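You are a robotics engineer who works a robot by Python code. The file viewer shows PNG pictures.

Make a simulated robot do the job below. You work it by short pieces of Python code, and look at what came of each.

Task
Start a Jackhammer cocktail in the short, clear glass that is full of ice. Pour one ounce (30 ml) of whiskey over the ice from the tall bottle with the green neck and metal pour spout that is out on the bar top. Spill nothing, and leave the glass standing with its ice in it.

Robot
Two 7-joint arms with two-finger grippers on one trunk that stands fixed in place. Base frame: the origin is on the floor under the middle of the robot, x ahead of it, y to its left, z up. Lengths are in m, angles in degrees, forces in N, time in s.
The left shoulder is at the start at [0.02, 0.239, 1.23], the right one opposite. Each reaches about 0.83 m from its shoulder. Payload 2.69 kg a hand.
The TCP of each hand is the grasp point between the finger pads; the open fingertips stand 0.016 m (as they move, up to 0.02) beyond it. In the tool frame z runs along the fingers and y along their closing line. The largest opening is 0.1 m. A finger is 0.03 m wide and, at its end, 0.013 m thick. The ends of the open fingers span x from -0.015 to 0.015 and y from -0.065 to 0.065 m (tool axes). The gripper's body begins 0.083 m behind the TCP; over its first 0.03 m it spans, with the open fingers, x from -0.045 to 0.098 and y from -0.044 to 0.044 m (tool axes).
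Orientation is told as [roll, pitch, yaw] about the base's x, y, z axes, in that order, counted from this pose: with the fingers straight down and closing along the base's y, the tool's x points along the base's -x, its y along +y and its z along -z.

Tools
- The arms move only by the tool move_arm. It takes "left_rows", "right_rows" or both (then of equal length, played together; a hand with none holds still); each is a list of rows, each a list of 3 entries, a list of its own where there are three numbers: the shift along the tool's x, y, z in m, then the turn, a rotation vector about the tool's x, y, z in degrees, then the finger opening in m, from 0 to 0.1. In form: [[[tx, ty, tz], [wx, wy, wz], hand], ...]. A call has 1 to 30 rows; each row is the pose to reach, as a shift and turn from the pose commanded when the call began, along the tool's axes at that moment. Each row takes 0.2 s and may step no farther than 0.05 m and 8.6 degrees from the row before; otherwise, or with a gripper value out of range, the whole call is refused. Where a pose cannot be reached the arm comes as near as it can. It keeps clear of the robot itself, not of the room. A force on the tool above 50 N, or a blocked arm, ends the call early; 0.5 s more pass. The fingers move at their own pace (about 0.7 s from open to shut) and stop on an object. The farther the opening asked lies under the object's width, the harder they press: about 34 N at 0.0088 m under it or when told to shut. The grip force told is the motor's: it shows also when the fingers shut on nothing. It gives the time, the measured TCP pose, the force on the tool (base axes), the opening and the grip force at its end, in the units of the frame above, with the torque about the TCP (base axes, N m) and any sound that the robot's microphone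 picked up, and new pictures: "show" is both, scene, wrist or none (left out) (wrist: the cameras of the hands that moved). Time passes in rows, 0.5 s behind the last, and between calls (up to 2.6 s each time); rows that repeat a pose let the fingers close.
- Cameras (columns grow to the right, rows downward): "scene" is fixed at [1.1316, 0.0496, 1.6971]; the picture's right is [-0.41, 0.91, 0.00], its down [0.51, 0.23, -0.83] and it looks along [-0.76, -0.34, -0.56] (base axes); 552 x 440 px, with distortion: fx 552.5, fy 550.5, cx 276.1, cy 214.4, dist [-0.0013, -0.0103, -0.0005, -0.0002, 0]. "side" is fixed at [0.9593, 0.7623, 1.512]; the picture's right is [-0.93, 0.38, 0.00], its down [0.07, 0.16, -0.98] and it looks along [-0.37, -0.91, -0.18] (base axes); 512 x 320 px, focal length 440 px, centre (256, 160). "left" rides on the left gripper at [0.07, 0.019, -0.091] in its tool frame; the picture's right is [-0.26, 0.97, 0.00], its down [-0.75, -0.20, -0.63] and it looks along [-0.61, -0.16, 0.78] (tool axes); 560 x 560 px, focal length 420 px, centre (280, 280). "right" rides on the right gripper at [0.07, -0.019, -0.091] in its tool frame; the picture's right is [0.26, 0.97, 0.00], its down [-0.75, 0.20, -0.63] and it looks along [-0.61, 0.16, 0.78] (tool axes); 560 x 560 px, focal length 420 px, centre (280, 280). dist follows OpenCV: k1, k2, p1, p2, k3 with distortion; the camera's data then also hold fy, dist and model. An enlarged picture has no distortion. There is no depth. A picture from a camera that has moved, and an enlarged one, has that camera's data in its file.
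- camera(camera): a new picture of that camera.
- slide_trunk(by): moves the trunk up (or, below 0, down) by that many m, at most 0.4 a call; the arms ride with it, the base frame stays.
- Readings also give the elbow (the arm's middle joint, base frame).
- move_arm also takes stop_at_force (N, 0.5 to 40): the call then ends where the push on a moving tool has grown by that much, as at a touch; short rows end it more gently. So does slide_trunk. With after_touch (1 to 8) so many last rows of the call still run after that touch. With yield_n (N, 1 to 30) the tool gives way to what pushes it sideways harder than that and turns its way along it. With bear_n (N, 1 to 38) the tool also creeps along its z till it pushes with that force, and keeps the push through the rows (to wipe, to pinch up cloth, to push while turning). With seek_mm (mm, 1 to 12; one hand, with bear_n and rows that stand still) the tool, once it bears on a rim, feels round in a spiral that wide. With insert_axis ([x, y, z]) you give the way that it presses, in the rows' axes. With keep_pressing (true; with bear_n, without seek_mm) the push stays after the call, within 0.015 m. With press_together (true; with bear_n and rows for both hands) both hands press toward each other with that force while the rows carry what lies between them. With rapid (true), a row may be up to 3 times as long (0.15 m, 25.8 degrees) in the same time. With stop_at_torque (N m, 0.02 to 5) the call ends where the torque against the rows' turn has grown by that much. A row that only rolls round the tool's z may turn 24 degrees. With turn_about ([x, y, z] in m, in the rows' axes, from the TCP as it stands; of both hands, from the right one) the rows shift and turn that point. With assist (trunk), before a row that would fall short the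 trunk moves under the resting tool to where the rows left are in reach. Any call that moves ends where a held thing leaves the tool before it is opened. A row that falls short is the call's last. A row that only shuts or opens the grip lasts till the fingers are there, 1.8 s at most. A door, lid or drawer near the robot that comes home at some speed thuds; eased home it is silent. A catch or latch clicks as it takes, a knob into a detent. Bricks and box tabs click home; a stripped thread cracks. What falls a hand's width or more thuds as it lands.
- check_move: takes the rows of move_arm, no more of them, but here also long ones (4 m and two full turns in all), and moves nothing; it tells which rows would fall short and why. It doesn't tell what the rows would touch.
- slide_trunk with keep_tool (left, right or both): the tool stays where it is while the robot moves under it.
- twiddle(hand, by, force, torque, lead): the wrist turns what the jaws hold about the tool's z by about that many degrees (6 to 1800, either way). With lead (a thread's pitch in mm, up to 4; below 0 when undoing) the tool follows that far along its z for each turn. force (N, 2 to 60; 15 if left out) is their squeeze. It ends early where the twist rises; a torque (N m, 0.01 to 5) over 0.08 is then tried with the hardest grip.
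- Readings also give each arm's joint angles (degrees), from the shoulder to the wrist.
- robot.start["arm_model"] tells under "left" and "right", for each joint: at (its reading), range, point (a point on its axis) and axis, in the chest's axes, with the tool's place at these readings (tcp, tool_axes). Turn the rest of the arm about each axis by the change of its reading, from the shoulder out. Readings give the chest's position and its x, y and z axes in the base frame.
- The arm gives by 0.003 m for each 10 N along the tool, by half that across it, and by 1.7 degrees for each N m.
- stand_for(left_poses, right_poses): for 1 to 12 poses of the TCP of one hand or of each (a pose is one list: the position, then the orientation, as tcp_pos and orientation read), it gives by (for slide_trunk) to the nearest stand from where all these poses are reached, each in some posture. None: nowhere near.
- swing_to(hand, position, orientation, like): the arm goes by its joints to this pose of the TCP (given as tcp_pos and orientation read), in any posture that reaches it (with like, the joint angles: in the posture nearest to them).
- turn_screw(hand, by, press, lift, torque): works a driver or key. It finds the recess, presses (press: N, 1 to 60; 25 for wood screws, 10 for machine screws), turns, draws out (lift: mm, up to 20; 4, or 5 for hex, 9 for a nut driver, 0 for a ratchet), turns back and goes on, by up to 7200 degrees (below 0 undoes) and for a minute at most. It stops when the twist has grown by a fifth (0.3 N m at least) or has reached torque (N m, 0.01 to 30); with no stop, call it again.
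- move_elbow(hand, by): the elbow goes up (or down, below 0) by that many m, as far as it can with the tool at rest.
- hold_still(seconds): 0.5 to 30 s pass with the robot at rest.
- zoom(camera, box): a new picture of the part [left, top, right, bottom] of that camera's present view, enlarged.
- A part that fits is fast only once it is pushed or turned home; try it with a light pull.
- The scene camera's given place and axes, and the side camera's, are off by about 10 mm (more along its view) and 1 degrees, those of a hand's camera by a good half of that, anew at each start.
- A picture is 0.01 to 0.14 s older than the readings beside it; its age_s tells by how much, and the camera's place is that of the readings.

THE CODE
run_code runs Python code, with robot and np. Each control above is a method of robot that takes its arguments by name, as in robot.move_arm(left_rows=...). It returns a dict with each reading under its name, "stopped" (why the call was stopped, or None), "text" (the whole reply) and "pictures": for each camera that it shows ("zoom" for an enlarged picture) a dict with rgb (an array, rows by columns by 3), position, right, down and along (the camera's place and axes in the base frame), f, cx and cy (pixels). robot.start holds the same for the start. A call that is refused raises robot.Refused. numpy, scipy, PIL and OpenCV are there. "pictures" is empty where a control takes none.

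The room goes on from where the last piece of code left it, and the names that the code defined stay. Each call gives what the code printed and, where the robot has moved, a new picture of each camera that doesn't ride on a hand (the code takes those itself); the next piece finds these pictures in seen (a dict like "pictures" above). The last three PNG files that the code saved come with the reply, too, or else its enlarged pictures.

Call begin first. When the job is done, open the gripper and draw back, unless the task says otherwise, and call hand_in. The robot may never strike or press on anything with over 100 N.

Request:
begin()

```text
The code runs in /workdir/runs/start0.
time_s: 0.0
left_tcp_pos: [0.4289, 0.046, 1.3751]
left_orientation: [0.1, 0.0, -0.1]
left_ft_force: [-0.7, -1.0, -0.8]
left_moment: [0.01, -0.02, -0.03]
left_gripper_width: 0.1
left_grasp_force: 0.0
left_joint angles: [161.1, -6.3, 29.9, 63.7, -4.7, -96.1, 29.7]
left_elbow: [0.1441, 0.1912, 1.5206]
right_tcp_pos: [0.4002, -0.4315, 1.449]
right_orientation: [0.1, 0.0, 0.1]
right_ft_force: [-0.1, -0.9, 1.2]
right_moment: [0.0, 0.0, 0.01]
right_gripper_width: 0.0999
right_grasp_force: 0.2
right_joint angles: [161.6, 7.3, -32.2, 49.0, 4.7, -110.9, -31.1]
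right_elbow: [0.144, -0.2965, 1.5242]
trunk travel left (down, up): [-0.456, 0.234]
chest position: [0.021, -0.0003, 1.2292]
chest axes: [[0.9999, -0.0002, -0.0172], [0.0002, 1.0, 0.0001], [0.0172, -0.0001, 0.9999]]
at 0 s; pictures: scene, side
```

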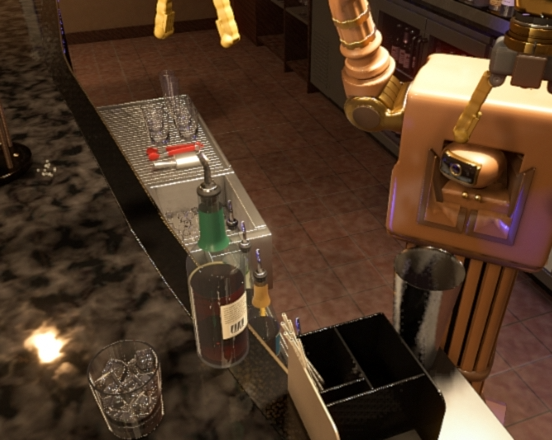

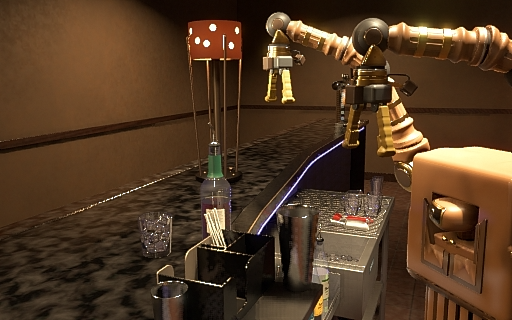

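```python
from PIL import Image
import json
print({k:v for k,v in robot.start.items() if k not in('pictures','text')})
def save(p,name):
    Image.fromarray(np.asarray(p['rgb']).astype(np.uint8)).save(name)
l=robot.camera(camera='left'); r=robot.camera(camera='right')
L0=l['pictures']['left'];R0=r['pictures']['right']
save(L0,'l.png');save(R0,'r.png')
for k,p in [('l',L0),('r',R0)]+list(robot.start['pictures'].items()):
    print(k,{a:b for a,b in p.items() if a!='rgb'})
z=robot.zoom(camera='scene',box=[60,130,340,440]); save(z['pictures']['zoom'],'z.png')
print({a:b for a,b in z['pictures']['zoom'].items() if a!='rgb'},z['pictures']['zoom']['rgb'].shape)
```

```text
{'stopped': None, 'time_s': 0.0, 'left_tcp_pos': [0.4289, 0.046, 1.3751], 'left_orientation': [0.1, 0.0, -0.1], 'left_ft_force': [-0.7, -1.0, -0.8], 'left_moment': [0.01, -0.02, -0.03], 'left_gripper_width': 0.1, 'left_grasp_force': 0.0, 'left_joint angles': [161.1, -6.3, 29.9, 63.7, -4.7, -96.1, 29.7], 'left_elbow': [0.1441, 0.1912, 1.5206], 'right_tcp_pos': [0.4002, -0.4315, 1.449], 'right_orientation': [0.1, 0.0, 0.1], 'right_ft_force': [-0.1, -0.9, 1.2], 'right_moment': [0.0, 0.0, 0.01], 'right_gripper_width': 0.0999, 'right_grasp_force': 0.2, 'right_joint angles': [161.6, 7.3, -32.2, 49.0, 4.7, -110.9, -31.1], 'right_elbow': [0.144, -0.2965, 1.5242], 'trunk travel left (down, up)': [-0.456, 0.234], 'chest position': [0.021, -0.0003, 1.2292], 'chest axes': [[0.9999, -0.0002, -0.0172], [0.0002, 1.0, 0.0001], [0.0172, -0.0001, 0.9999]], 'arm_model': {'left': {'at': [161.14, -6.28, 29.9, 63.71, -4.69, -96.08, 29.67], 'range': [[-66.0, 170.0], [-23.0, 147.0], [-147.0, 147.0], [2.0, 144.0], [-164.0, 164.0], [-115.0, 115.0], [-172.0, 172.0]], 'point': [[-0.0012, 0.1699, 0.0004], [-0.0012, 0.2389, 0.0004], [0.0283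, 0.2283, 0.0919], [0.1211, 0.189, 0.296], [0.2004, 0.1456, 0.338], [0.3745, 0.0459, 0.3651], [0.3763, 0.046, 0.3102]], 'axis': [[0.0, -1.0, 0.0001], [-0.9518, 0.0, 0.3069], [-0.305, 0.1094, -0.946], [0.5035, 0.8617, -0.0627], [-0.8598, 0.4927, -0.134], [-0.4949, -0.8687, -0.0184], [-0.0336, -0.002, 0.9994]], 'slides': [False, False, False, False, False, False, False], 'tcp': [0.3813, 0.0463, 0.1602], 'tool_axes': [[-0.9994, 0.0002, -0.0336], [0.0002, 1.0, 0.002], [0.0336, 0.002, -0.9994]]}, 'right': {'at': [161.62, 7.29, -32.25, 48.96, 4.7, -110.86, -31.06], 'range': [[-66.0, 170.0], [-23.0, 147.0], [-147.0, 147.0], [2.0, 144.0], [-164.0, 164.0], [-115.0, 115.0], [-172.0, 172.0]], 'point': [[-0.0012, -0.1697, 0.0004], [-0.0012, -0.2387, 0.0004], [0.0275, -0.251, 0.092], [0.1177, -0.2953, 0.2962], [0.1841, -0.3338, 0.3599], [0.3436, -0.4315, 0.4372], [0.3454, -0.4314, 0.3822]], 'axis': [[0.0, -1.0, 0.0001], [0.9543, 0.0, -0.2989], [0.2965, -0.1269, 0.9466], [0.5413, 0.8389, -0.0571], [0.7881, -0.4826, 0.3821], [-0.5155, -0.8567, -0.0187], [0.0337, 0.0015, -0.9994]], 'slides': [False, False, False, False, False, False, False], 'tcp': [0.3505, -0.4312, 0.2323], 'tool_axes': [[-0.9994, -0.0002, -0.0337], [-0.0002, 1.0, 0.0015], [0.0337, 0.0015, -0.9994]]}}}
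l {'position': array([0.3582, 0.0628, 1.4663]), 'right': array([0.2599, 0.9657, 0.002 ]), 'down': array([ 0.7515, -0.2036,  0.6276]), 'along': array([ 0.6064, -0.1616, -0.7786]), 'f': 420.1, 'cx': 280.0, 'cy': 280.0, 'age_s': 0.121}
r {'position': array([ 0.3303, -0.4506,  1.5398]), 'right': array([-0.2582,  0.9661,  0.002 ]), 'down': array([0.7518, 0.1996, 0.6285]), 'along': array([ 0.6068,  0.1638, -0.7778]), 'f': 420.1, 'cx': 280.0, 'cy': 280.0, 'age_s': 0.126}
scene {'position': array([1.1316, 0.0496, 1.6971]), 'right': array([-0.413 ,  0.9107,  0.    ]), 'down': array([ 0.507 ,  0.2299, -0.8307]), 'along': array([-0.7565, -0.3431, -0.5567]), 'f': 552.5, 'cx': 276.1, 'cy': 214.4, 'fy': 550.5, 'dist': array([-0.0013, -0.0103, -0.0005, -0.0002,  0.    ]), 'model': 'radial', 'age_s': 0.13}
right {'position': array([ 0.3303, -0.4506,  1.5398]), 'right': array([-0.2582,  0.9661,  0.002 ]), 'down': array([0.7518, 0.1996, 0.6285]), 'along': array([ 0.6068,  0.1638, -0.7778]), 'f': 420.1, 'cx': 280.0, 'cy': 280.0, 'age_s': 0.126}
left {'position': array([0.3582, 0.0628, 1.4663]), 'right': array([0.2599, 0.9657, 0.002 ]), 'down': array([ 0.7515, -0.2036,  0.6276]), 'along': array([ 0.6064, -0.1616, -0.7786]), 'f': 420.1, 'cx': 280.0, 'cy': 280.0, 'age_s': 0.121}
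side {'position': array([0.9593, 0.7623, 1.512 ]), 'right': array([-0.9259,  0.3779,  0.    ]), 'down': array([ 0.0662,  0.1623, -0.9845]), 'along': array([-0.372 , -0.9115, -0.1753]), 'f': 439.6, 'cx': 256.0, 'cy': 160.0, 'age_s': 0.121}
{'position': array([1.1316, 0.0496, 1.6971]), 'right': array([-0.413 ,  0.9107,  0.    ]), 'down': array([ 0.507 ,  0.2299, -0.8307]), 'along': array([-0.7565, -0.3431, -0.5567]), 'f': 785.2, 'cx': 384.2, 'cy': 120.2, 'age_s': 0.13} (443, 552, 3)
at 0 s; pictures: l.png, r.png, z.png
```

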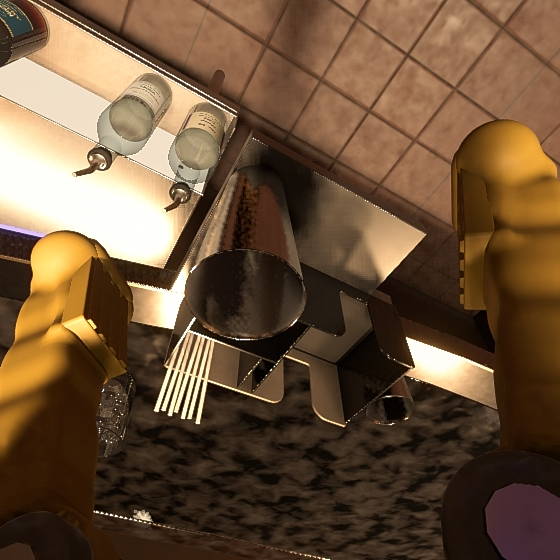

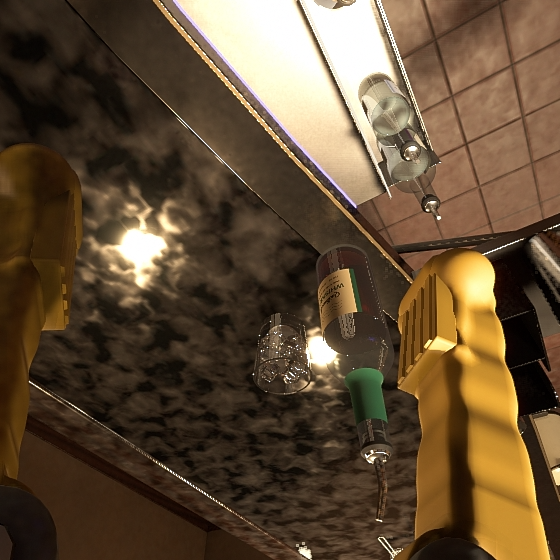

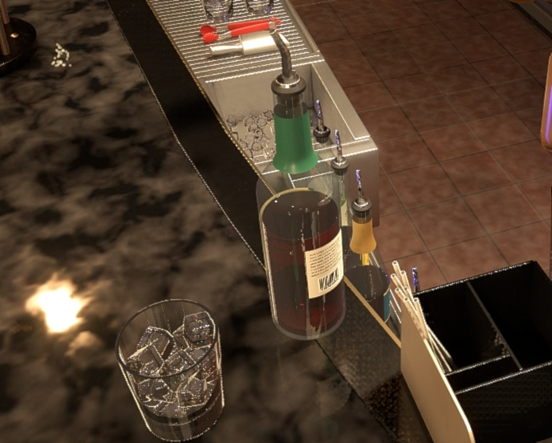

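```python
def zoom(cam,box,name):
    z=robot.zoom(camera=cam,box=box)['pictures']['zoom']; save(z,name); return z
Zr=zoom('right',[230,230,450,540],'a.png')
Zs=zoom('side',[120,130,340,320],'b.png')
Zl=zoom('left',[340,340,440,440],'c.png')
for z in (Zr,Zs,Zl): print({a:b for a,b in z.items() if a!='rgb'},z['rgb'].shape)
```

```text
{'position': array([ 0.3303, -0.4506,  1.5398]), 'right': array([-0.2582,  0.9661,  0.002 ]), 'down': array([0.7518, 0.1996, 0.6285]), 'along': array([ 0.6068,  0.1638, -0.7778]), 'f': 758.9, 'cx': 171.6, 'cy': 90.3, 'age_s': 0.126} (560, 560, 3)
{'position': array([0.9593, 0.7623, 1.512 ]), 'right': array([-0.9259,  0.3779,  0.    ]), 'down': array([ 0.0662,  0.1623, -0.9845]), 'along': array([-0.372 , -0.9115, -0.1753]), 'f': 740.4, 'cx': 299.8, 'cy': 50.5, 'age_s': 0.121} (320, 512, 3)
{'position': array([0.3582, 0.0628, 1.4663]), 'right': array([0.2599, 0.9657, 0.002 ]), 'down': array([ 0.7515, -0.2036,  0.6276]), 'along': array([ 0.6064, -0.1616, -0.7786]), 'f': 2352.5, 'cx': -336.0, 'cy': -336.0, 'age_s': 0.121} (560, 560, 3)
at 0 s; pictures: a.png, b.png, c.png
```

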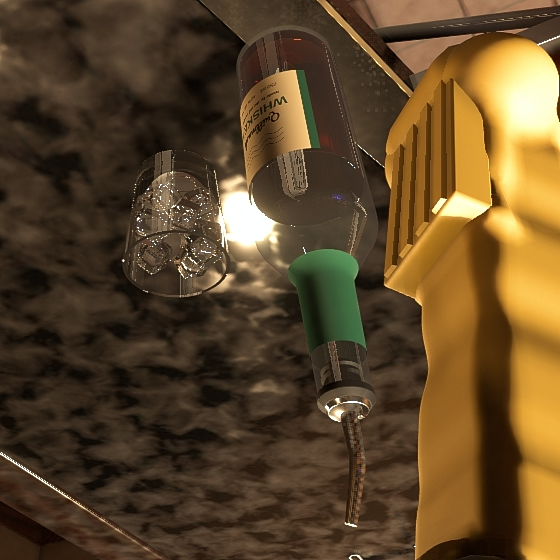

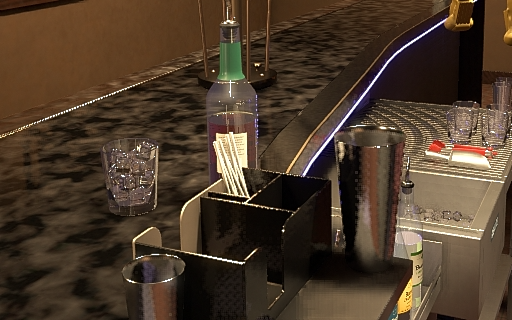

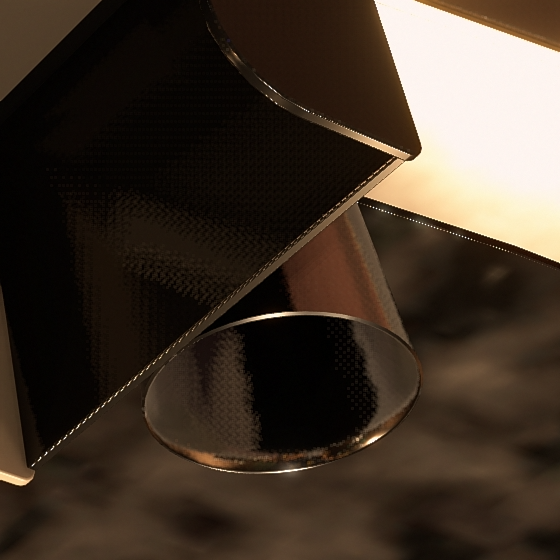

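```python
from scipy.spatial.transform import Rotation as Rot
from scipy.optimize import least_squares
def ray(p,u,v):
    d=np.array(p['along'])+np.array(p['right'])*(u-p['cx'])/p['f']+np.array(p['down'])*(v-p['cy'])/p.get('fy',p['f'])
    return np.array(p['position']),d/np.linalg.norm(d)
def tri(*obs):
    A=np.zeros((3,3));b=np.zeros(3);rs=[]
    for p,u,v in obs:
        o,d=ray(p,u,v);M=np.eye(3)-np.outer(d,d);A+=M;b+=M@o;rs.append((o,M))
    x=np.linalg.solve(A,b)
    return x.round(4),[round(float(np.linalg.norm(M@(x-o))),4) for o,M in rs]
def proj(p,X):
    X=np.atleast_2d(X)-np.array(p['position']);z=X@np.array(p['along'])
    return np.stack([p['cx']+p['f']*(X@np.array(p['right']))/z,p['cy']+p.get('fy',p['f'])*(X@np.array(p['down']))/z],-1)
def onz(p,u,v,z):
    o,d=ray(p,u,v);return (o+d*(z-o[2])/d[2]).round(4)
Zsc=z
Zsc2=zoom('scene',[160,140,260,260],'a.png')
Zs2=zoom('side',[170,100,270,190],'b.png')
Zsc3=zoom('scene',[70,325,190,440],'c.png')
```

```text
at 0 s; pictures: a.png, b.png, c.png
```

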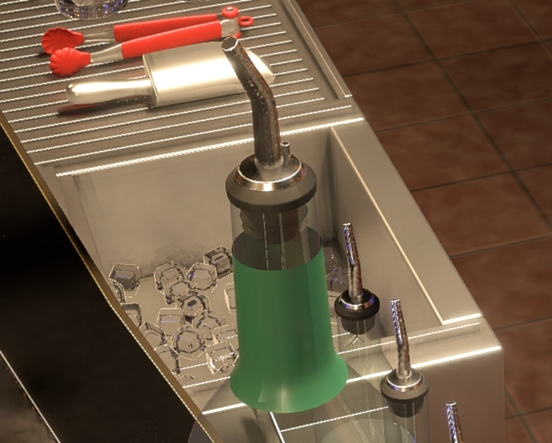

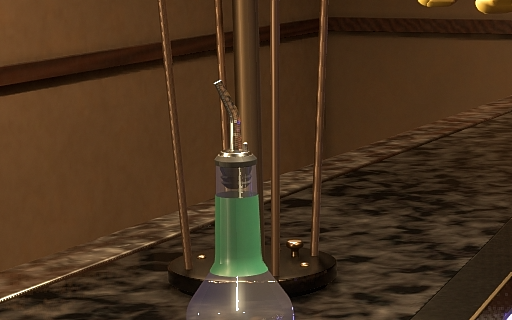

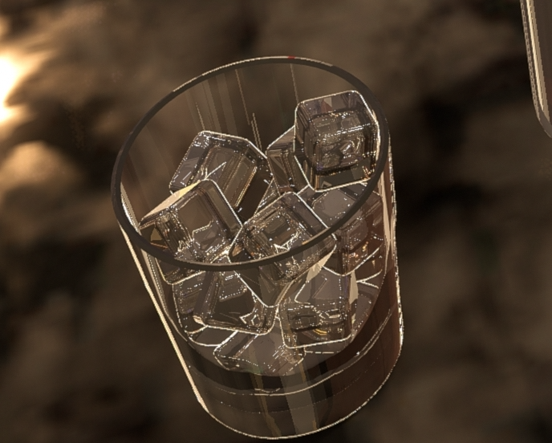

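```python
print('tip',tri((Zsc2,230,44),(Zs2,217,82),(Zr,351,524)))
print('tube base',tri((Zsc2,269,164),(Zs2,236,150),(Zr,349,414)))
print('rim',tri((Zsc3,250,164),(Zs,130,146),(Zr,175,264)))
print('gbase',tri((Zsc3,302,358),(Zs,131,206),(Zr,178,172)))
print('tip',tri((Zsc2,230,44),(Zs2,217,82)),tri((Zsc2,230,44),(Zr,351,524)),tri((Zs2,217,82),(Zr,351,524)))
print('bbase',tri((Zsc,309,312),(Zr,282,55)))
print('tin',tri((robot.start['pictures']['scene'],430,269),(Zs,370,137),(L0,246,293)))
print('small',tri((Zl,282,392),(Zs,153,269)))
```

```text
tip (array([ 0.6562, -0.2748,  1.4052]), [0.009, 0.0081, 0.0083])
tube base (array([ 0.6456, -0.2708,  1.3582]), [0.0093, 0.0074, 0.0079])
rim (array([ 0.7912, -0.3189,  1.168 ]), [0.0099, 0.0092, 0.0061])
gbase (array([ 0.7912, -0.3167,  1.0713]), [0.0115, 0.0123, 0.008])
tip (array([ 0.6657, -0.2575,  1.4132]), [0.0012, 0.0012]) (array([ 0.6495, -0.277 ,  1.4006]), [0.007, 0.007]) (array([ 0.6541, -0.2851,  1.4068]), [0.0055, 0.0055])
bbase (array([ 0.7839, -0.0717,  1.0388]), [0.1959, 0.1959])
tin (array([ 0.5457, -0.0066,  1.244 ]), [0.009, 0.0093, 0.0083])
small (array([0.8328, 0.0756, 1.1662]), [0.0051, 0.0051])
at 0 s; pictures: none, as the robot has not moved
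```

```python
RB=np.diag([-1.,1,-1])
def R_of(o): return Rot.from_euler('xyz',o,degrees=True).as_matrix()@RB
def o_of(R):
    import warnings
    with warnings.catch_warnings():
        warnings.simplefilter('ignore')
        return Rot.from_matrix(R@RB.T).as_euler('xyz',degrees=True)
AM=robot.start['arm_model']
S=dict(robot.start)
def fk(h,q,st=None,allp=False):
    st=st or S
    m=AM[h];R=np.eye(3);t=np.zeros(3);pts=[]
    for i in range(7):
        a=np.array(m['axis'][i]);a/=np.linalg.norm(a);p=np.array(m['point'][i])
        pts.append(R@p+t)
        Ri=Rot.from_rotvec(a*np.radians(q[i]-m['at'][i])).as_matrix()
        t=t+R@(p-Ri@p);R=R@Ri
    C=np.array(st['chest axes']).T;c=np.array(st['chest position'])
    P=C@(R@np.array(m['tcp'])+t)+c;RR=C@R@np.array(m['tool_axes']).T
    if allp: return P,RR,[C@x+c for x in pts]
    return P,RR
P,RR,pts=fk('right',S['right_joint angles'],allp=True);print(P,o_of(RR),pts[3])
def ik(h,P,R,q0,st=None,w=0.0005):
    rg=np.array(AM[h]['range'])
    def f(q):
        p,r=fk(h,q,st);return np.r_[(p-P)*100,Rot.from_matrix(r@R.T).as_rotvec()*20,(q-q0)*w]
    s=least_squares(f,np.clip(q0,rg[:,0]+3.1,rg[:,1]-3.1),bounds=(rg[:,0]+3,rg[:,1]-3))
    return s.x,np.linalg.norm(s.fun[:6])
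def Rside(th,tilt=0,down=0):
    # approach azimuth th, camera up; tilt = roll about the approach; down = approach pitched down
    t=np.radians(th);z=np.array([np.cos(t),np.sin(t),0]);x=np.array([0,0,1.]);y=np.cross(z,x)
    R=np.stack([x,y,z],1)@Rot.from_euler('y',-down,degrees=True).as_matrix()
    return Rot.from_rotvec(z*np.radians(tilt)).as_matrix()@R
print(Rside(0,0,20),Rside(0,90))
sc=robot.start['pictures']['scene'];sd=robot.start['pictures']['side']
print('lamp base',onz(sd,219,176,1.08),onz(sc,0,168,1.08))
rng=np.random.default_rng(0)
rg=np.array(AM['right']['range'])
for th in (45,60):
  sols=[]
  for k in range(14):
    q,e=ik('right',np.array([0.645,-0.275,1.17]),Rside(th),rng.uniform(rg[:,0],rg[:,1]),w=1e-5)
    if e<0.05: print(th,q.round(0),fk('right',q,allp=True)[2][3].round(2))
```

```text
[ 0.37540672 -0.431331    1.45504731] [ 0.15837485 -0.86447328  0.07901105] [ 0.14383715 -0.29568697  1.52326202]
[[ 0.34202014  0.          0.93969262]
 [ 0.         -1.          0.        ]
 [ 0.93969262  0.         -0.34202014]] [[ 0.00000000e+00  0.00000000e+00  1.00000000e+00]
 [-1.00000000e+00 -2.22044605e-16  0.00000000e+00]
 [ 2.22044605e-16 -1.00000000e+00  0.00000000e+00]]
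lamp base [ 0.3625 -1.1557  1.08  ] [ 0.3799 -0.9871  1.08  ]
45 [  51.   -1. -144.   79.   56.   87.  -60.] [ 0.29 -0.25  1.05]
45 [  90.   58.   79.   79. -156.   26. -114.] [ 0.22 -0.5   1.22]
45 [ 109.   52.   48.   79. -124.   35. -134.] [ 0.23 -0.48  1.28]
45 [ 62.  55. 123.  79. -30. -27. 104.] [ 0.21 -0.49  1.15]
45 [  87.   58.   83.   79. -160.   26. -112.] [ 0.21 -0.5   1.22]
45 [ 78.  58.  97.  79.   3. -25.  80.] [ 0.21 -0.5   1.19]
45 [ 124.   27.    0.   79.  -82.   64. -143.] [ 0.28 -0.38  1.37]
45 [ 117.   46.   31.   79. -108.   43. -140.] [ 0.24 -0.46  1.31]
45 [ 67.  56. 115.  79. 161.  26. -84.] [ 0.21 -0.49  1.16]
45 [104.  55.  57.  79.  47. -31.  51.] [ 0.22 -0.49  1.26]
45 [104.  55.  56.  79.  48. -32.  50.] [ 0.22 -0.49  1.26]
45 [ 54.  51. 138.  79. -47. -31. 115.] [ 0.21 -0.48  1.12]
60 [ 70.  49. 116.  60. 161.  53. -86.] [ 0.24 -0.46  1.16]
60 [ 60.  43. 140.  60. 139.  57. -76.] [ 0.25 -0.45  1.13]
60 [114.  21.  -8.  59.  93. -83.  53.] [ 0.3  -0.36  1.33]
60 [  59.    6. -144.   60.   63.   97.  -68.] [ 0.3  -0.29  1.09]
60 [  93.   -5.  -72.   60.  -17.  112. -105.] [ 0.34 -0.24  1.24]
60 [ 111.   38.   25.   60. -118.   66. -123.] [ 0.27 -0.43  1.3 ]
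60 [ 80.  50.  96.  59.  -1. -51.  85.] [ 0.24 -0.47  1.19]
60 [ 76.  50. 104.  59.  -8. -52.  88.] [ 0.24 -0.47  1.18]
60 [ 59.  42. 144.  59. -45. -59. 105.] [ 0.25 -0.44  1.12]
60 [109.  41.  35.  59.  53. -62.  59.] [ 0.27 -0.44  1.29]
60 [ 60.  43. 142.  60. 137.  58. -76.] [ 0.25 -0.44  1.12]
60 [  93.   50.   71.   60. -159.   53. -107.] [ 0.25 -0.47  1.23]
60 [ 79.  50.  98.  59.  -3. -51.  86.] [ 0.24 -0.47  1.19]
at 0 s; pictures: none, as the robot has not moved
```

```python
def upd(r):
    global S
    for k,v in r.items():
        if k not in('pictures','text'): S[k]=v
    return r
def pose(h): return np.array(S[h+'_tcp_pos']),R_of(S[h+'_orientation'])
GR={'left':0.1,'right':0.1}
CMD={h:pose(h) for h in('left','right')}
def rows_for(h,poses,g=None):
    P0,R0_=CMD[h];g=GR[h] if g is None else g
    return [[(R0_.T@(P-P0)).tolist(),np.degrees(Rot.from_matrix(R0_.T@R).as_rotvec()).tolist(),float(g)] for P,R in poses]
def interp(A,B,dp=0.03,da=6,smooth=True,nmin=1):
    (P0,R0_),(P1,R1)=A,B
    rv=Rot.from_matrix(R0_.T@R1).as_rotvec()
    n=max(nmin,int(np.ceil(max(np.linalg.norm(P1-P0)/dp,np.degrees(np.linalg.norm(rv))/da)*(1.5 if smooth else 1))))
    out=[]
    for i in range(1,n+1):
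        s=i/n
        if smooth: s=s*s*(3-2*s)
        out.append((P0+(P1-P0)*s,R0_@Rot.from_rotvec(rv*s).as_matrix()))
    return out
def brief(h,r=None):
    print(h,'t',S['time_s'],S[h+'_tcp_pos'],S[h+'_orientation'],'F',S[h+'_ft_force'],'M',S[h+'_moment'],'w',S[h+'_gripper_width'],S[h+'_grasp_force'],'q',S[h+'_joint angles'],'stop',S['stopped'])
def play(h,poses,g=None,quiet=False,**kw):
    if g is not None: GR[h]=g
    for i in range(0,len(poses),30):
        ch=poses[i:i+30]
        r=upd(robot.move_arm(**{h+'_rows':rows_for(h,ch)},**kw))
        CMD[h]=ch[-1]
        if r['stopped']:
            print('STOPPED',r['text']);CMD[h]=pose(h);break
    if not quiet:
        brief(h);P,R=pose(h);print('   err',((P-CMD[h][0])*1000).round(1),np.degrees(Rot.from_matrix(R@CMD[h][1].T).as_rotvec()).round(2))
    return r
def go(h,P,R=None,g=None,dp=0.03,da=6,**kw):
    R=CMD[h][1] if R is None else R
    return play(h,interp(CMD[h],(np.array(P,float),R),dp,da),g,**kw)
def cam(c,name=None):
    r=robot.camera(camera=c);p=r['pictures'][c]
    if name: save(p,name)
    return p
def zoomto(c,p,X,half,name):
    u,v=proj(p,X)[0];H,W=p['rgb'].shape[:2]
    u=np.clip(u,half,W-half);v=np.clip(v,half,H-half)
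    return zoom(c,[int(u-half),int(v-half),int(u+half),int(v+half)],name)
r=go('right',[0.52,-0.40,1.53],R_of([0,-15,0]))
print(r['text'])
R1=cam('right','a.png')
P,RR=fk('right',S['right_joint angles']);print(P,o_of(RR))
```

```text
right t 1.2 [0.4139, -0.4273, 1.4613] [-0.1, -2.5, 0.0] F [-1.2, -0.4, 0.2] M [0.01, -0.02, 0.01] w 0.0999 0.1 q [160.2, 9.2, -28.1, 43.2, 3.4, -112.0, -28.0] stop None
   err [-106.1  -27.3  -68.7] [-0.1  12.5  -0.02]
time_s: 1.2
left_tcp_pos: [0.4281, 0.047, 1.3748]
left_orientation: [0.2, 0.1, -0.1]
left_ft_force: [1.1, 0.3, -0.5]
left_moment: [0.0, -0.01, -0.01]
left_gripper_width: 0.1
left_grasp_force: 0.0
left_joint angles: [161.2, -6.2, 29.9, 64.1, -4.7, -95.9, 29.7]
left_elbow: [0.1489, 0.19, 1.5242]
right_tcp_pos: [0.4139, -0.4273, 1.4613]
right_orientation: [-0.1, -2.5, 0.0]
right_ft_force: [-1.2, -0.4, 0.2]
right_moment: [0.01, -0.02, 0.01]
right_gripper_width: 0.0999
right_grasp_force: 0.1
right_joint angles: [160.2, 9.2, -28.1, 43.2, 3.4, -112.0, -28.0]
right_elbow: [0.1517, -0.304, 1.5187]
right hand out of reach, approached as far as the arm can: row 2 (row 2: joint 6 at its end (1 is at the shoulder); short by 0.004 m and 0.0 degrees)
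right joints allow a turn about the tool's z of: [200.0, -150.0]
trunk travel left (down, up): [-0.456, 0.234]
chest position: [0.0209, -0.0004, 1.2297]
chest axes: [[0.9999, -0.0002, -0.0172], [0.0002, 1.0, 0.0001], [0.0172, -0.0001, 0.9999]]
[ 0.38949909 -0.42754185  1.46694408] [-0.08876529 -3.46192085 -0.02151053]
at 1 s; pictures: scene, side, a.png
```

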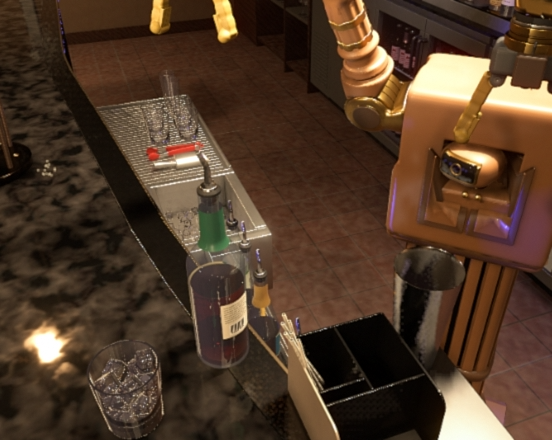

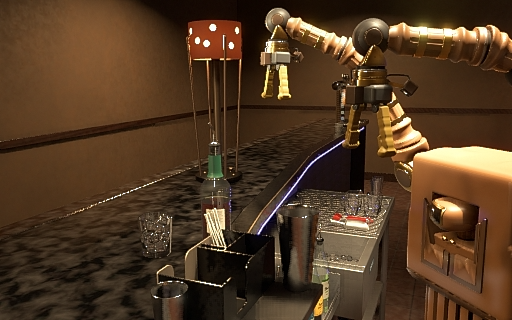

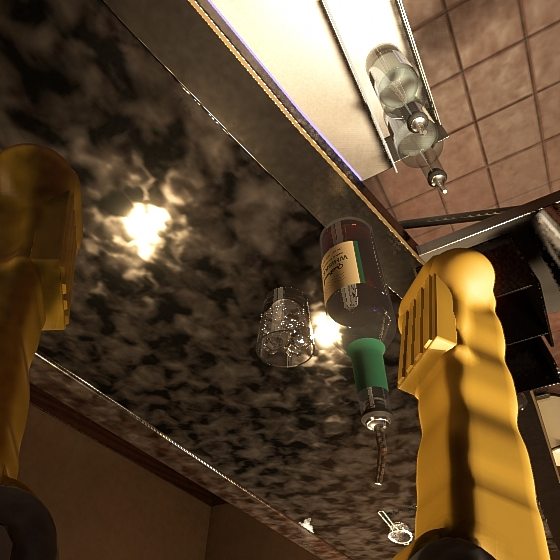

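```python
_fk=fk
EX=Rot.from_euler('y',0.0170).as_matrix()
def fk(h,q,st=None,allp=False):
    o=_fk(h,q,st,allp)
    if allp: return EX@o[0],EX@o[1],[EX@x for x in o[2]]
    return EX@o[0],EX@o[1]
for h in('left','right'):
    P,RR=fk(h,S[h+'_joint angles']);print(P,o_of(RR),S[h+'_tcp_pos'])
q0=np.array(S['right_joint angles'])
T1=np.array([0.53,-0.48,1.42])
q1,e=ik('right',T1,Rside(55),np.array([115,38,25,60,-118,66,-123.]));print(q1.round(0),e,o_of(Rside(55)))
for s in np.linspace(0,1,11):
    P,RR,pts=fk('right',q0+(q1-q0)*s,allp=True);print(round(s,1),P.round(2),'z',RR[:,2].round(2),'x',RR[:,0].round(2),'wr',pts[5].round(2))
```

```text
[0.42796821 0.04625125 1.37491931] [0.15941553 0.14868696 0.0017192 ] [0.4281, 0.047, 1.3748]
[ 0.41437965 -0.42754185  1.46011095] [-0.0891313  -2.48789267 -0.02149153] [0.4139, -0.4273, 1.4613]
[ 154.   50.   -0.   51. -133.   84.  -90.] 5.3678784930756457e-05 [125.  90.   0.]
0.0 [ 0.41 -0.43  1.46] z [ 0.04 -0.   -1.  ] x [-1.    0.   -0.04] wr [ 0.41 -0.43  1.66]
0.1 [ 0.45 -0.51  1.45] z [ 0.21 -0.27 -0.94] x [-0.98 -0.09 -0.19] wr [ 0.41 -0.46  1.64]
0.2 [ 0.49 -0.59  1.46] z [ 0.35 -0.52 -0.78] x [-0.93 -0.26 -0.25] wr [ 0.42 -0.48  1.62]
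0.3 [ 0.52 -0.65  1.49] z [ 0.49 -0.69 -0.54] x [-0.87 -0.46 -0.19] wr [ 0.42 -0.51  1.6 ]
0.4 [ 0.55 -0.69  1.52] z [ 0.63 -0.73 -0.27] x [-0.76 -0.65 -0.02] wr [ 0.42 -0.54  1.57]
0.5 [ 0.58 -0.69  1.55] z [ 0.77 -0.64 -0.01] x [-0.62 -0.75  0.22] wr [ 0.42 -0.56  1.55]
0.6 [ 0.61 -0.67  1.56] z [ 0.89 -0.42  0.18] x [-0.45 -0.75  0.49] wr [ 0.42 -0.58  1.52]
0.7 [ 0.62 -0.62  1.55] z [ 0.96 -0.11  0.27] x [-0.28 -0.63  0.72] wr [ 0.42 -0.6   1.5 ]
0.8 [ 0.61 -0.57  1.52] z [0.94 0.24 0.26] x [-0.13 -0.44  0.89] wr [ 0.42 -0.62  1.47]
0.9 [ 0.58 -0.52  1.48] z [0.81 0.57 0.15] x [-0.04 -0.21  0.98] wr [ 0.42 -0.63  1.45]
1.0 [ 0.53 -0.48  1.42] z [0.57 0.82 0.  ] x [-0.  0.  1.] wr [ 0.41 -0.65  1.42]
at 1 s; pictures: none, as the robot has not moved
```

```python
def swing(h,P,R,like):
    r=upd(robot.swing_to(hand=h,position=list(map(float,P)),orientation=o_of(R).tolist(),like=list(map(float,like))))
    CMD[h]=(np.array(P,float),R) if not r['stopped'] else pose(h)
    brief(h);Pm,Rm=pose(h);print('   err',((Pm-P)*1000).round(1),np.degrees(Rot.from_matrix(Rm@R.T).as_rotvec()).round(2))
    return r
r=swing('right',T1,Rside(55),q1);print(r['text'])
R2=cam('right','a.png')
```

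```text
right t 7.0 [0.5305, -0.4804, 1.4194] [11.0, 89.6, -113.7] F [0.6, 0.6, -0.2] M [0.02, 0.01, 0.0] w 0.0999 0.1 q [152.8, 45.9, -8.8, 50.5, -123.8, 88.0, -92.6] stop None
   err [ 0.5 -0.4 -0.6] [-0.37  0.16  0.3 ]
time_s: 7.0
left_tcp_pos: [0.4286, 0.0469, 1.3747]
left_orientation: [0.2, 0.1, -0.1]
left_ft_force: [0.0, -0.8, 0.2]
left_moment: [0.02, 0.01, -0.01]
left_gripper_width: 0.1
left_grasp_force: 0.1
left_joint angles: [161.1, -6.3, 29.9, 63.7, -4.7, -96.1, 29.7]
left_elbow: [0.1494, 0.1918, 1.5235]
right_tcp_pos: [0.5305, -0.4804, 1.4194]
right_orientation: [11.0, 89.6, -113.7]
right_ft_force: [0.6, 0.6, -0.2]
right_moment: [0.02, 0.01, 0.0]
right_gripper_width: 0.0999
right_grasp_force: 0.1
right_joint angles: [152.8, 45.9, -8.8, 50.5, -123.8, 88.0, -92.6]
right_elbow: [0.1485, -0.4723, 1.4121]
trunk travel left (down, up): [-0.456, 0.234]
chest position: [0.021, -0.0003, 1.229]
chest axes: [[0.9998, -0.0001, -0.0173], [0.0001, 1.0, 0.0], [0.0173, 0.0, 0.9998]]
at 7 s; pictures: scene, side, a.png
```

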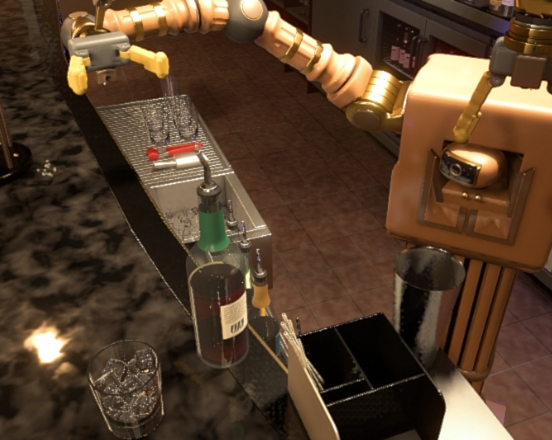

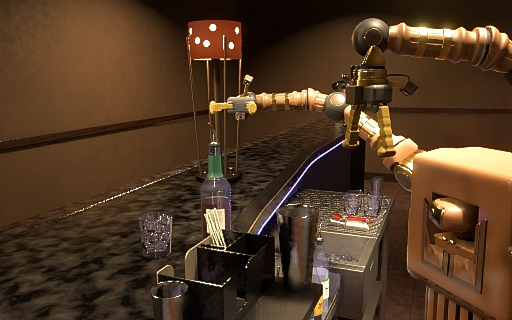

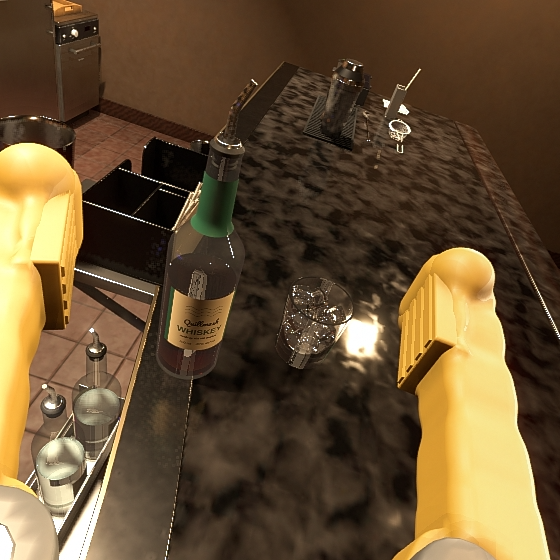

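```python
A1=zoom('right',[180,65,300,185],'a.png')
A2=zoom('right',[110,210,290,390],'b.png')
A3=zoom('right',[260,265,370,375],'c.png')
```

```text
at 7 s; pictures: a.png, b.png, c.png
```

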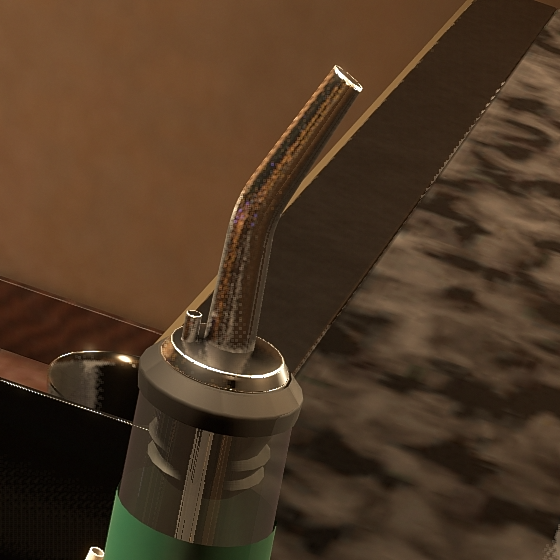

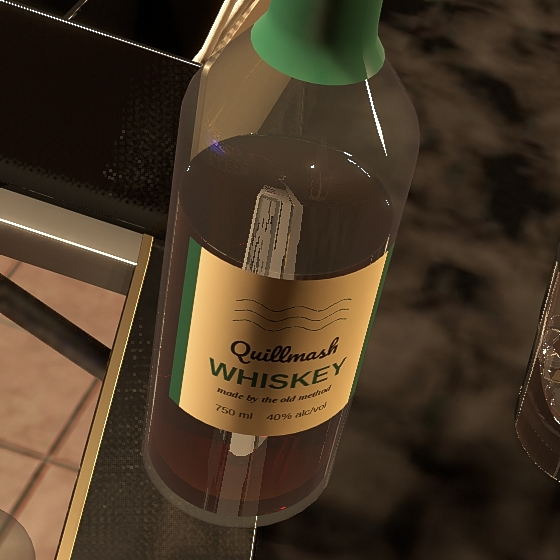

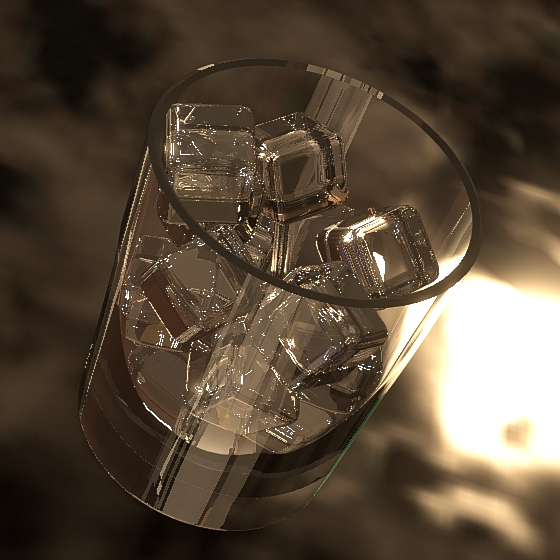

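```python
def chk(h,poses):
    r=robot.check_move(**{h+'_rows':rows_for(h,poses)});print(r['text']);return r
r=chk('right',[(np.array([0.46,-0.33,1.42]),Rside(5))])
print({k:v for k,v in r.items() if k!='text'})
```

```text
right hand would fall short: row 1 (row 1: joint 1, 2 at its end (1 is at the shoulder); short by 0.009 m and 3.0 degrees; another posture of the arm reaches the last pose; with assist the robot looks for a place from which the rows are in reach)
{'stopped': None, 'right hand would fall short': 'row 1 (row 1: joint 1, 2 at its end (1 is at the shoulder); short by 0.009 m and 3.0 degrees; another posture of the arm reaches the last pose; with assist the robot looks for a place from which the rows are in reach)', 'pictures': {}}
at 7 s; pictures: scene, side
```

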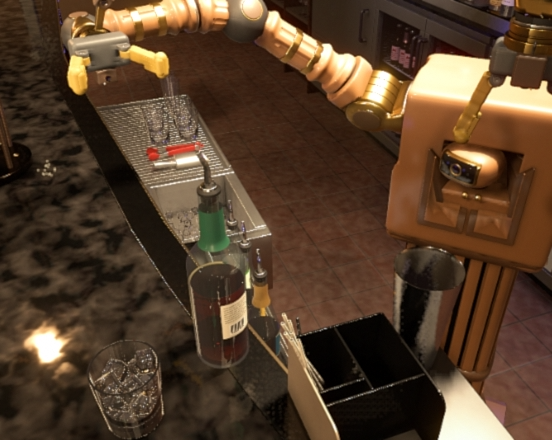

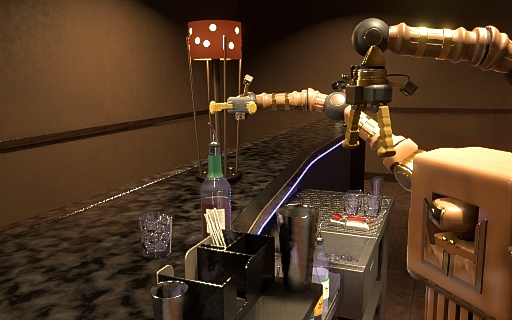

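```python
for P,R in [([0.50,-0.36,1.43],Rside(20)),([0.52,-0.33,1.44],Rside(10,0,10)),([0.53,-0.46,1.27],Rside(55,0,-15)),([0.68,-0.42,1.44],Rside(50,0,20))]:
    chk('right',[(np.array(P),R)])
```

```text
every row is in reach
every row is in reach
every row is in reach
right hand would fall short: row 1 (row 1: the arm is stretched; short by 0.107 m and 13.0 degrees; no clear posture reaches the last pose from here; with assist the robot looks for a place from which the rows are in reach)
at 7 s; pictures: scene, side
```

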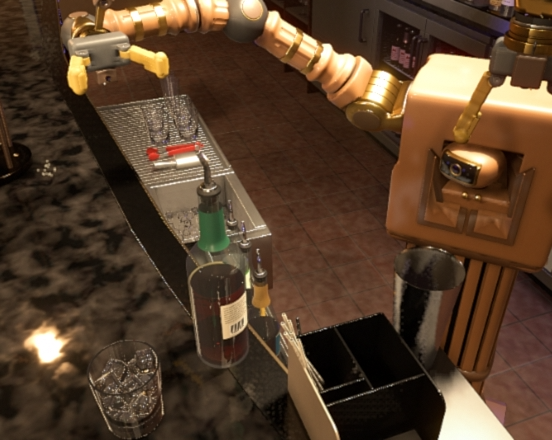

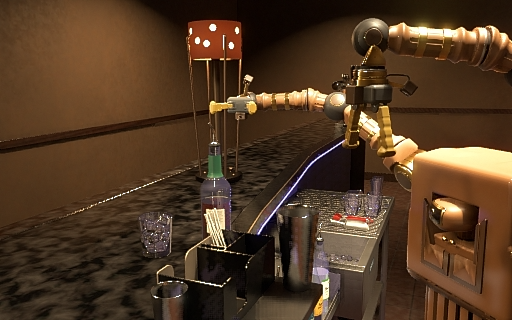

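```python
go('right',[0.50,-0.35,1.43],Rside(15))
R3=cam('right','d.png')
B1=zoomto('right',R3,[0.65,-0.277,1.375],75,'a.png')
B2=zoomto('right',R3,[0.645,-0.277,1.16],105,'b.png')
B3=zoomto('right',R3,[0.79,-0.32,1.12],60,'c.png')
```

```text
right t 9.7 [0.5041, -0.3507, 1.4189] [-26.0, 88.7, 169.1] F [-0.4, 0.3, 0.2] M [0.02, -0.01, -0.01] w 0.0999 0.0 q [172.0, -8.6, -40.3, 118.6, -62.1, 64.9, -121.5] stop None
   err [  4.1  -0.7 -11.1] [0.25 1.28 0.1 ]
at 10 s; pictures: scene, side, a.png, b.png, c.png
```

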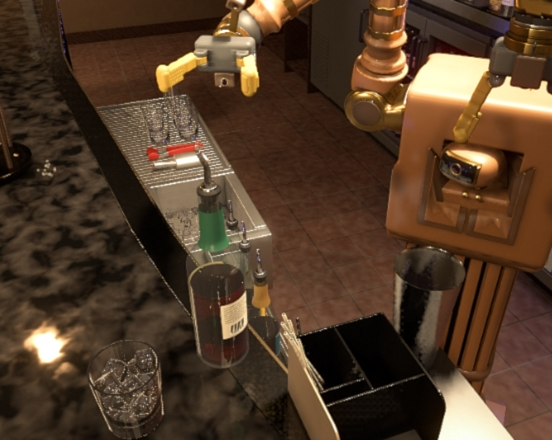

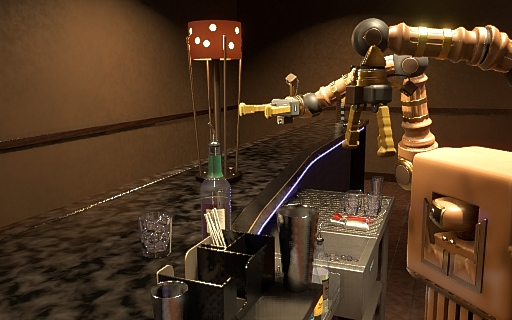

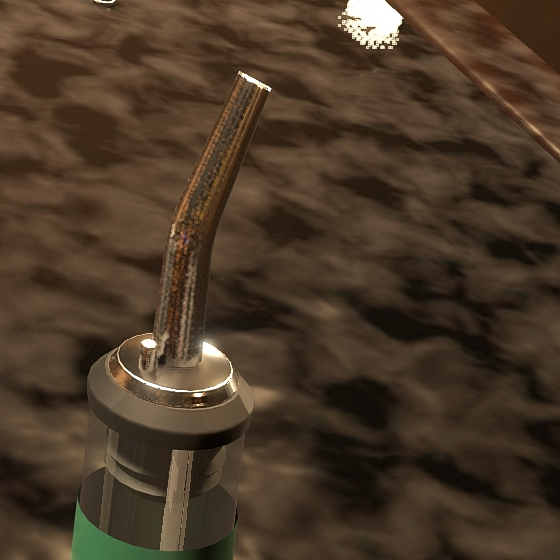

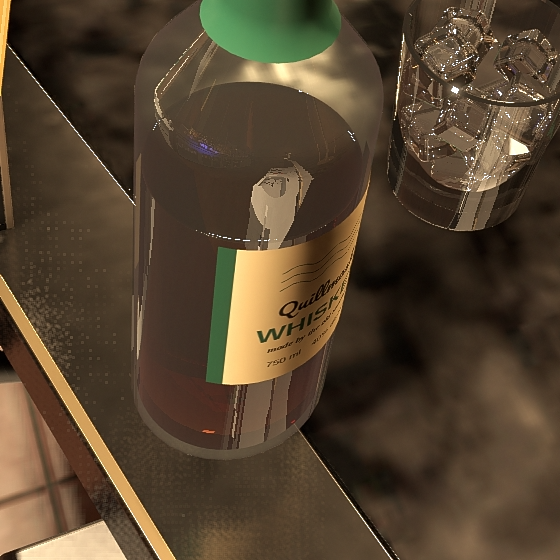

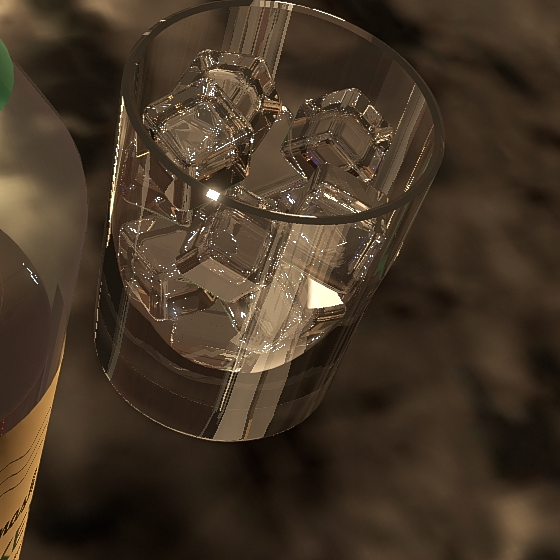

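```python
for p in (R3,B1,B2,B3): print(p['position'],p['along'])
upd(robot.hold_still(seconds=0.5));brief('right')
print('tip',tri((A1,347,79),(B1,254,81),(Zr,351,524)))
print('vent',tri((A1,194,314),(B1,149,343)))
CMD['right']=pose('right')
chk('right',[(np.array([0.53,-0.46,1.36]),Rside(50)),(np.array([0.53,-0.46,1.27]),Rside(55,0,-15))])
```

```text
[ 0.4128 -0.3567  1.49  ] [ 0.7795  0.0487 -0.6246]
[ 0.4128 -0.3567  1.49  ] [ 0.7795  0.0487 -0.6246]
[ 0.4128 -0.3567  1.49  ] [ 0.7795  0.0487 -0.6246]
[ 0.4128 -0.3567  1.49  ] [ 0.7795  0.0487 -0.6246]
right t 10.2 [0.5056, -0.3495, 1.4174] [-25.0, 88.5, 169.9] F [-0.4, 0.2, 0.7] M [0.01, 0.03, 0.04] w 0.0999 0.0 q [172.0, -8.7, -40.3, 118.7, -62.1, 64.9, -121.4] stop None
tip (array([ 0.6555, -0.273 ,  1.4023]), [0.0019, 0.0069, 0.0085])
vent (array([ 0.6438, -0.2579,  1.3587]), [0.0003, 0.0003])
every row is in reach
at 10 s; pictures: scene, side
```

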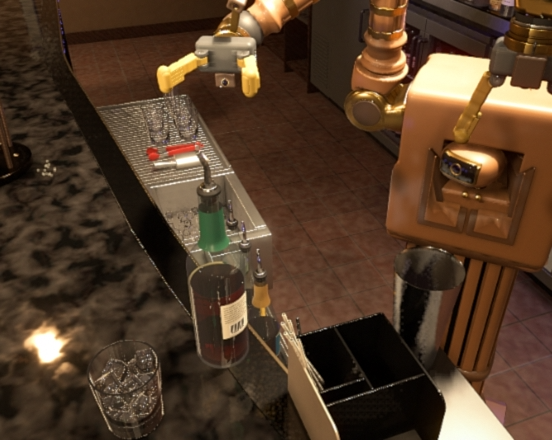

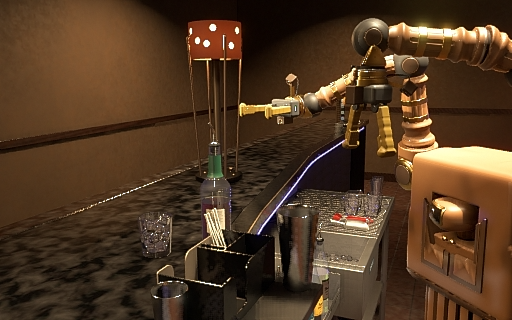

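```python
go('right',[0.52,-0.46,1.36],Rside(50))
T=np.array([0.52,-0.45,1.28]);Rt=Rside(55,0,-15)
q,e=ik('right',T,Rt,np.array([125,38,15,65,-118,66,-113.]));print(q.round(0),e)
q0=np.array(S['right_joint angles'])
for s in np.linspace(0,1,5):
    P,RR,pts=fk('right',q0+(q-q0)*s,allp=True);print(round(s,1),P.round(2),'z',RR[:,2].round(2),'wr',pts[5].round(2))
```

```text
right t 12.5 [0.5159, -0.4603, 1.3723] [116.4, 88.8, -13.3] F [0.1, -0.6, 0.3] M [0.02, 0.02, -0.01] w 0.0999 0.0 q [150.5, 26.3, -42.9, 73.5, -89.7, 100.1, -114.1] stop None
   err [-4.1 -0.3 12.3] [-0.28 -1.17  0.3 ]
[ 149.   64.    1.   77. -124.   77. -120.] 6.495606040122396e-05
0.0 [ 0.52 -0.46  1.37] z [0.64 0.77 0.01] wr [ 0.38 -0.62  1.37]
0.2 [ 0.52 -0.46  1.33] z [0.61 0.79 0.06] wr [ 0.4  -0.62  1.31]
0.5 [ 0.52 -0.46  1.3 ] z [0.59 0.8  0.13] wr [ 0.4  -0.62  1.27]
0.8 [ 0.52 -0.45  1.28] z [0.56 0.8  0.19] wr [ 0.41 -0.61  1.24]
1.0 [ 0.52 -0.45  1.28] z [0.55 0.79 0.26] wr [ 0.41 -0.61  1.23]
at 12 s; pictures: scene, side
```

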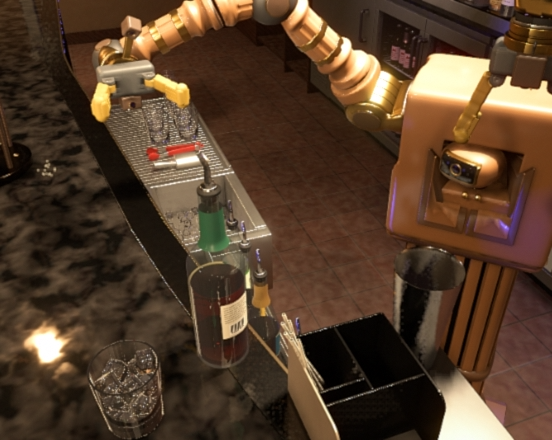

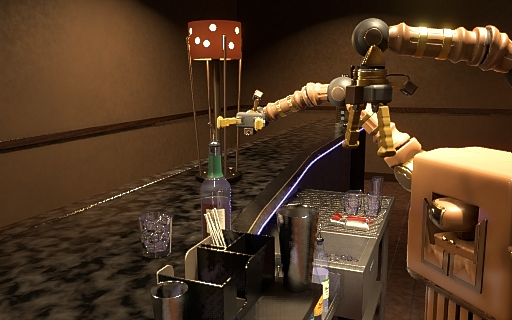

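```python
T=np.array([0.52,-0.45,1.30]);Rt=Rside(55,0,-12)
q,e=ik('right',T,Rt,np.array([125,55,25,75,-130,66,-113.]),w=0.002);print(q.round(0),e)
swing('right',T,Rt,q)
upd(robot.hold_still(seconds=0.5))
R4=cam('right','a.png')
C1=zoomto('right',R4,[0.655,-0.265,1.375],70,'b.png')
C3=zoomto('right',R4,[0.795,-0.31,1.12],65,'c.png')
```

```text
[ 150.   72.   16.   76. -143.   67. -108.] 0.0012146743170608426
right t 13.9 [0.5202, -0.4505, 1.3004] [-179.5, 77.9, 55.7] F [0.6, 0.2, -0.1] M [0.0, 0.02, -0.03] w 0.0999 0.0 q [150.9, 50.1, -15.3, 76.6, -110.0, 86.5, -122.3] stop None
   err [ 0.2 -0.5  0.4] [0.14 0.03 0.21]
at 14 s; pictures: scene, side, a.png, b.png, c.png
```

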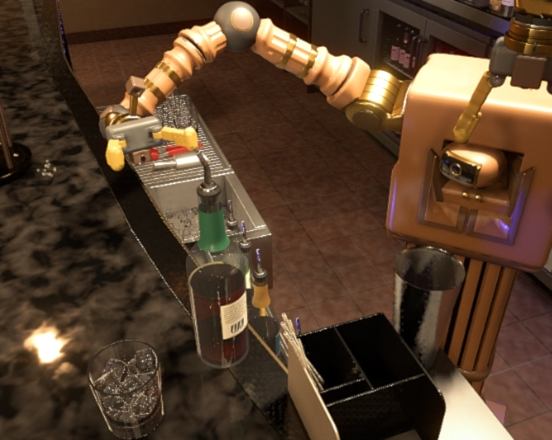

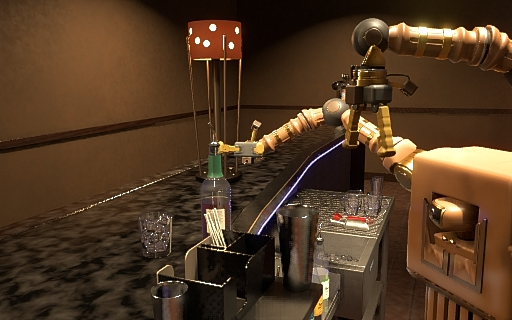

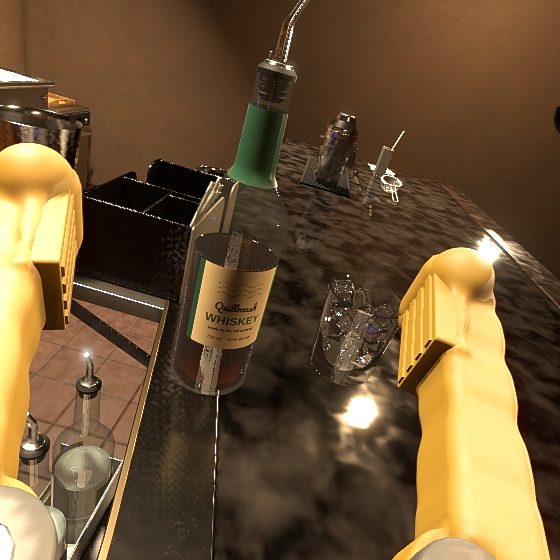

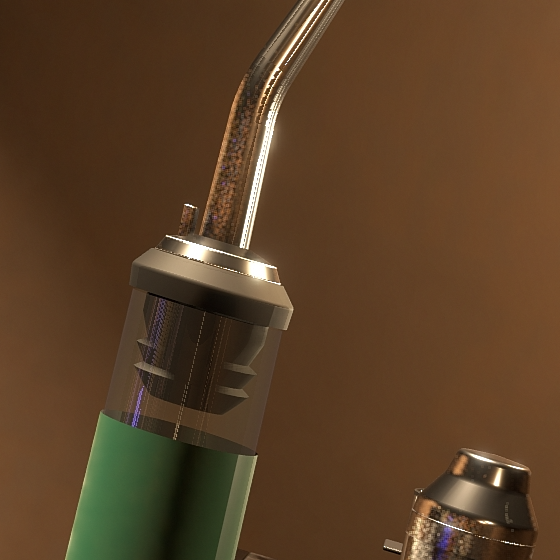

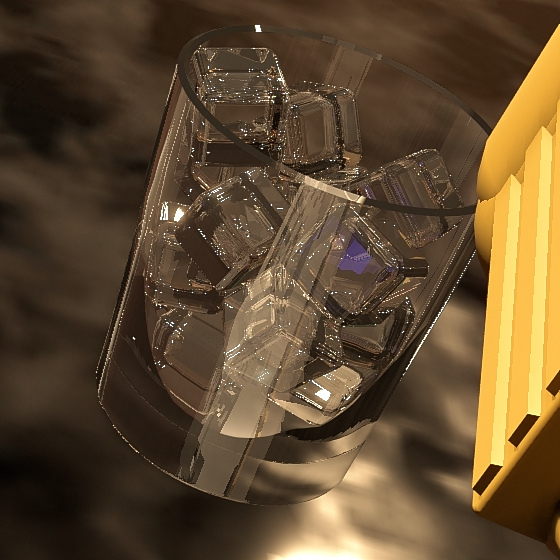

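```python
C2=zoom('right',[130,200,330,400],'a.png')
C4=zoom('right',[165,215,295,345],'b.png')
```

```text
at 14 s; pictures: a.png, b.png
```

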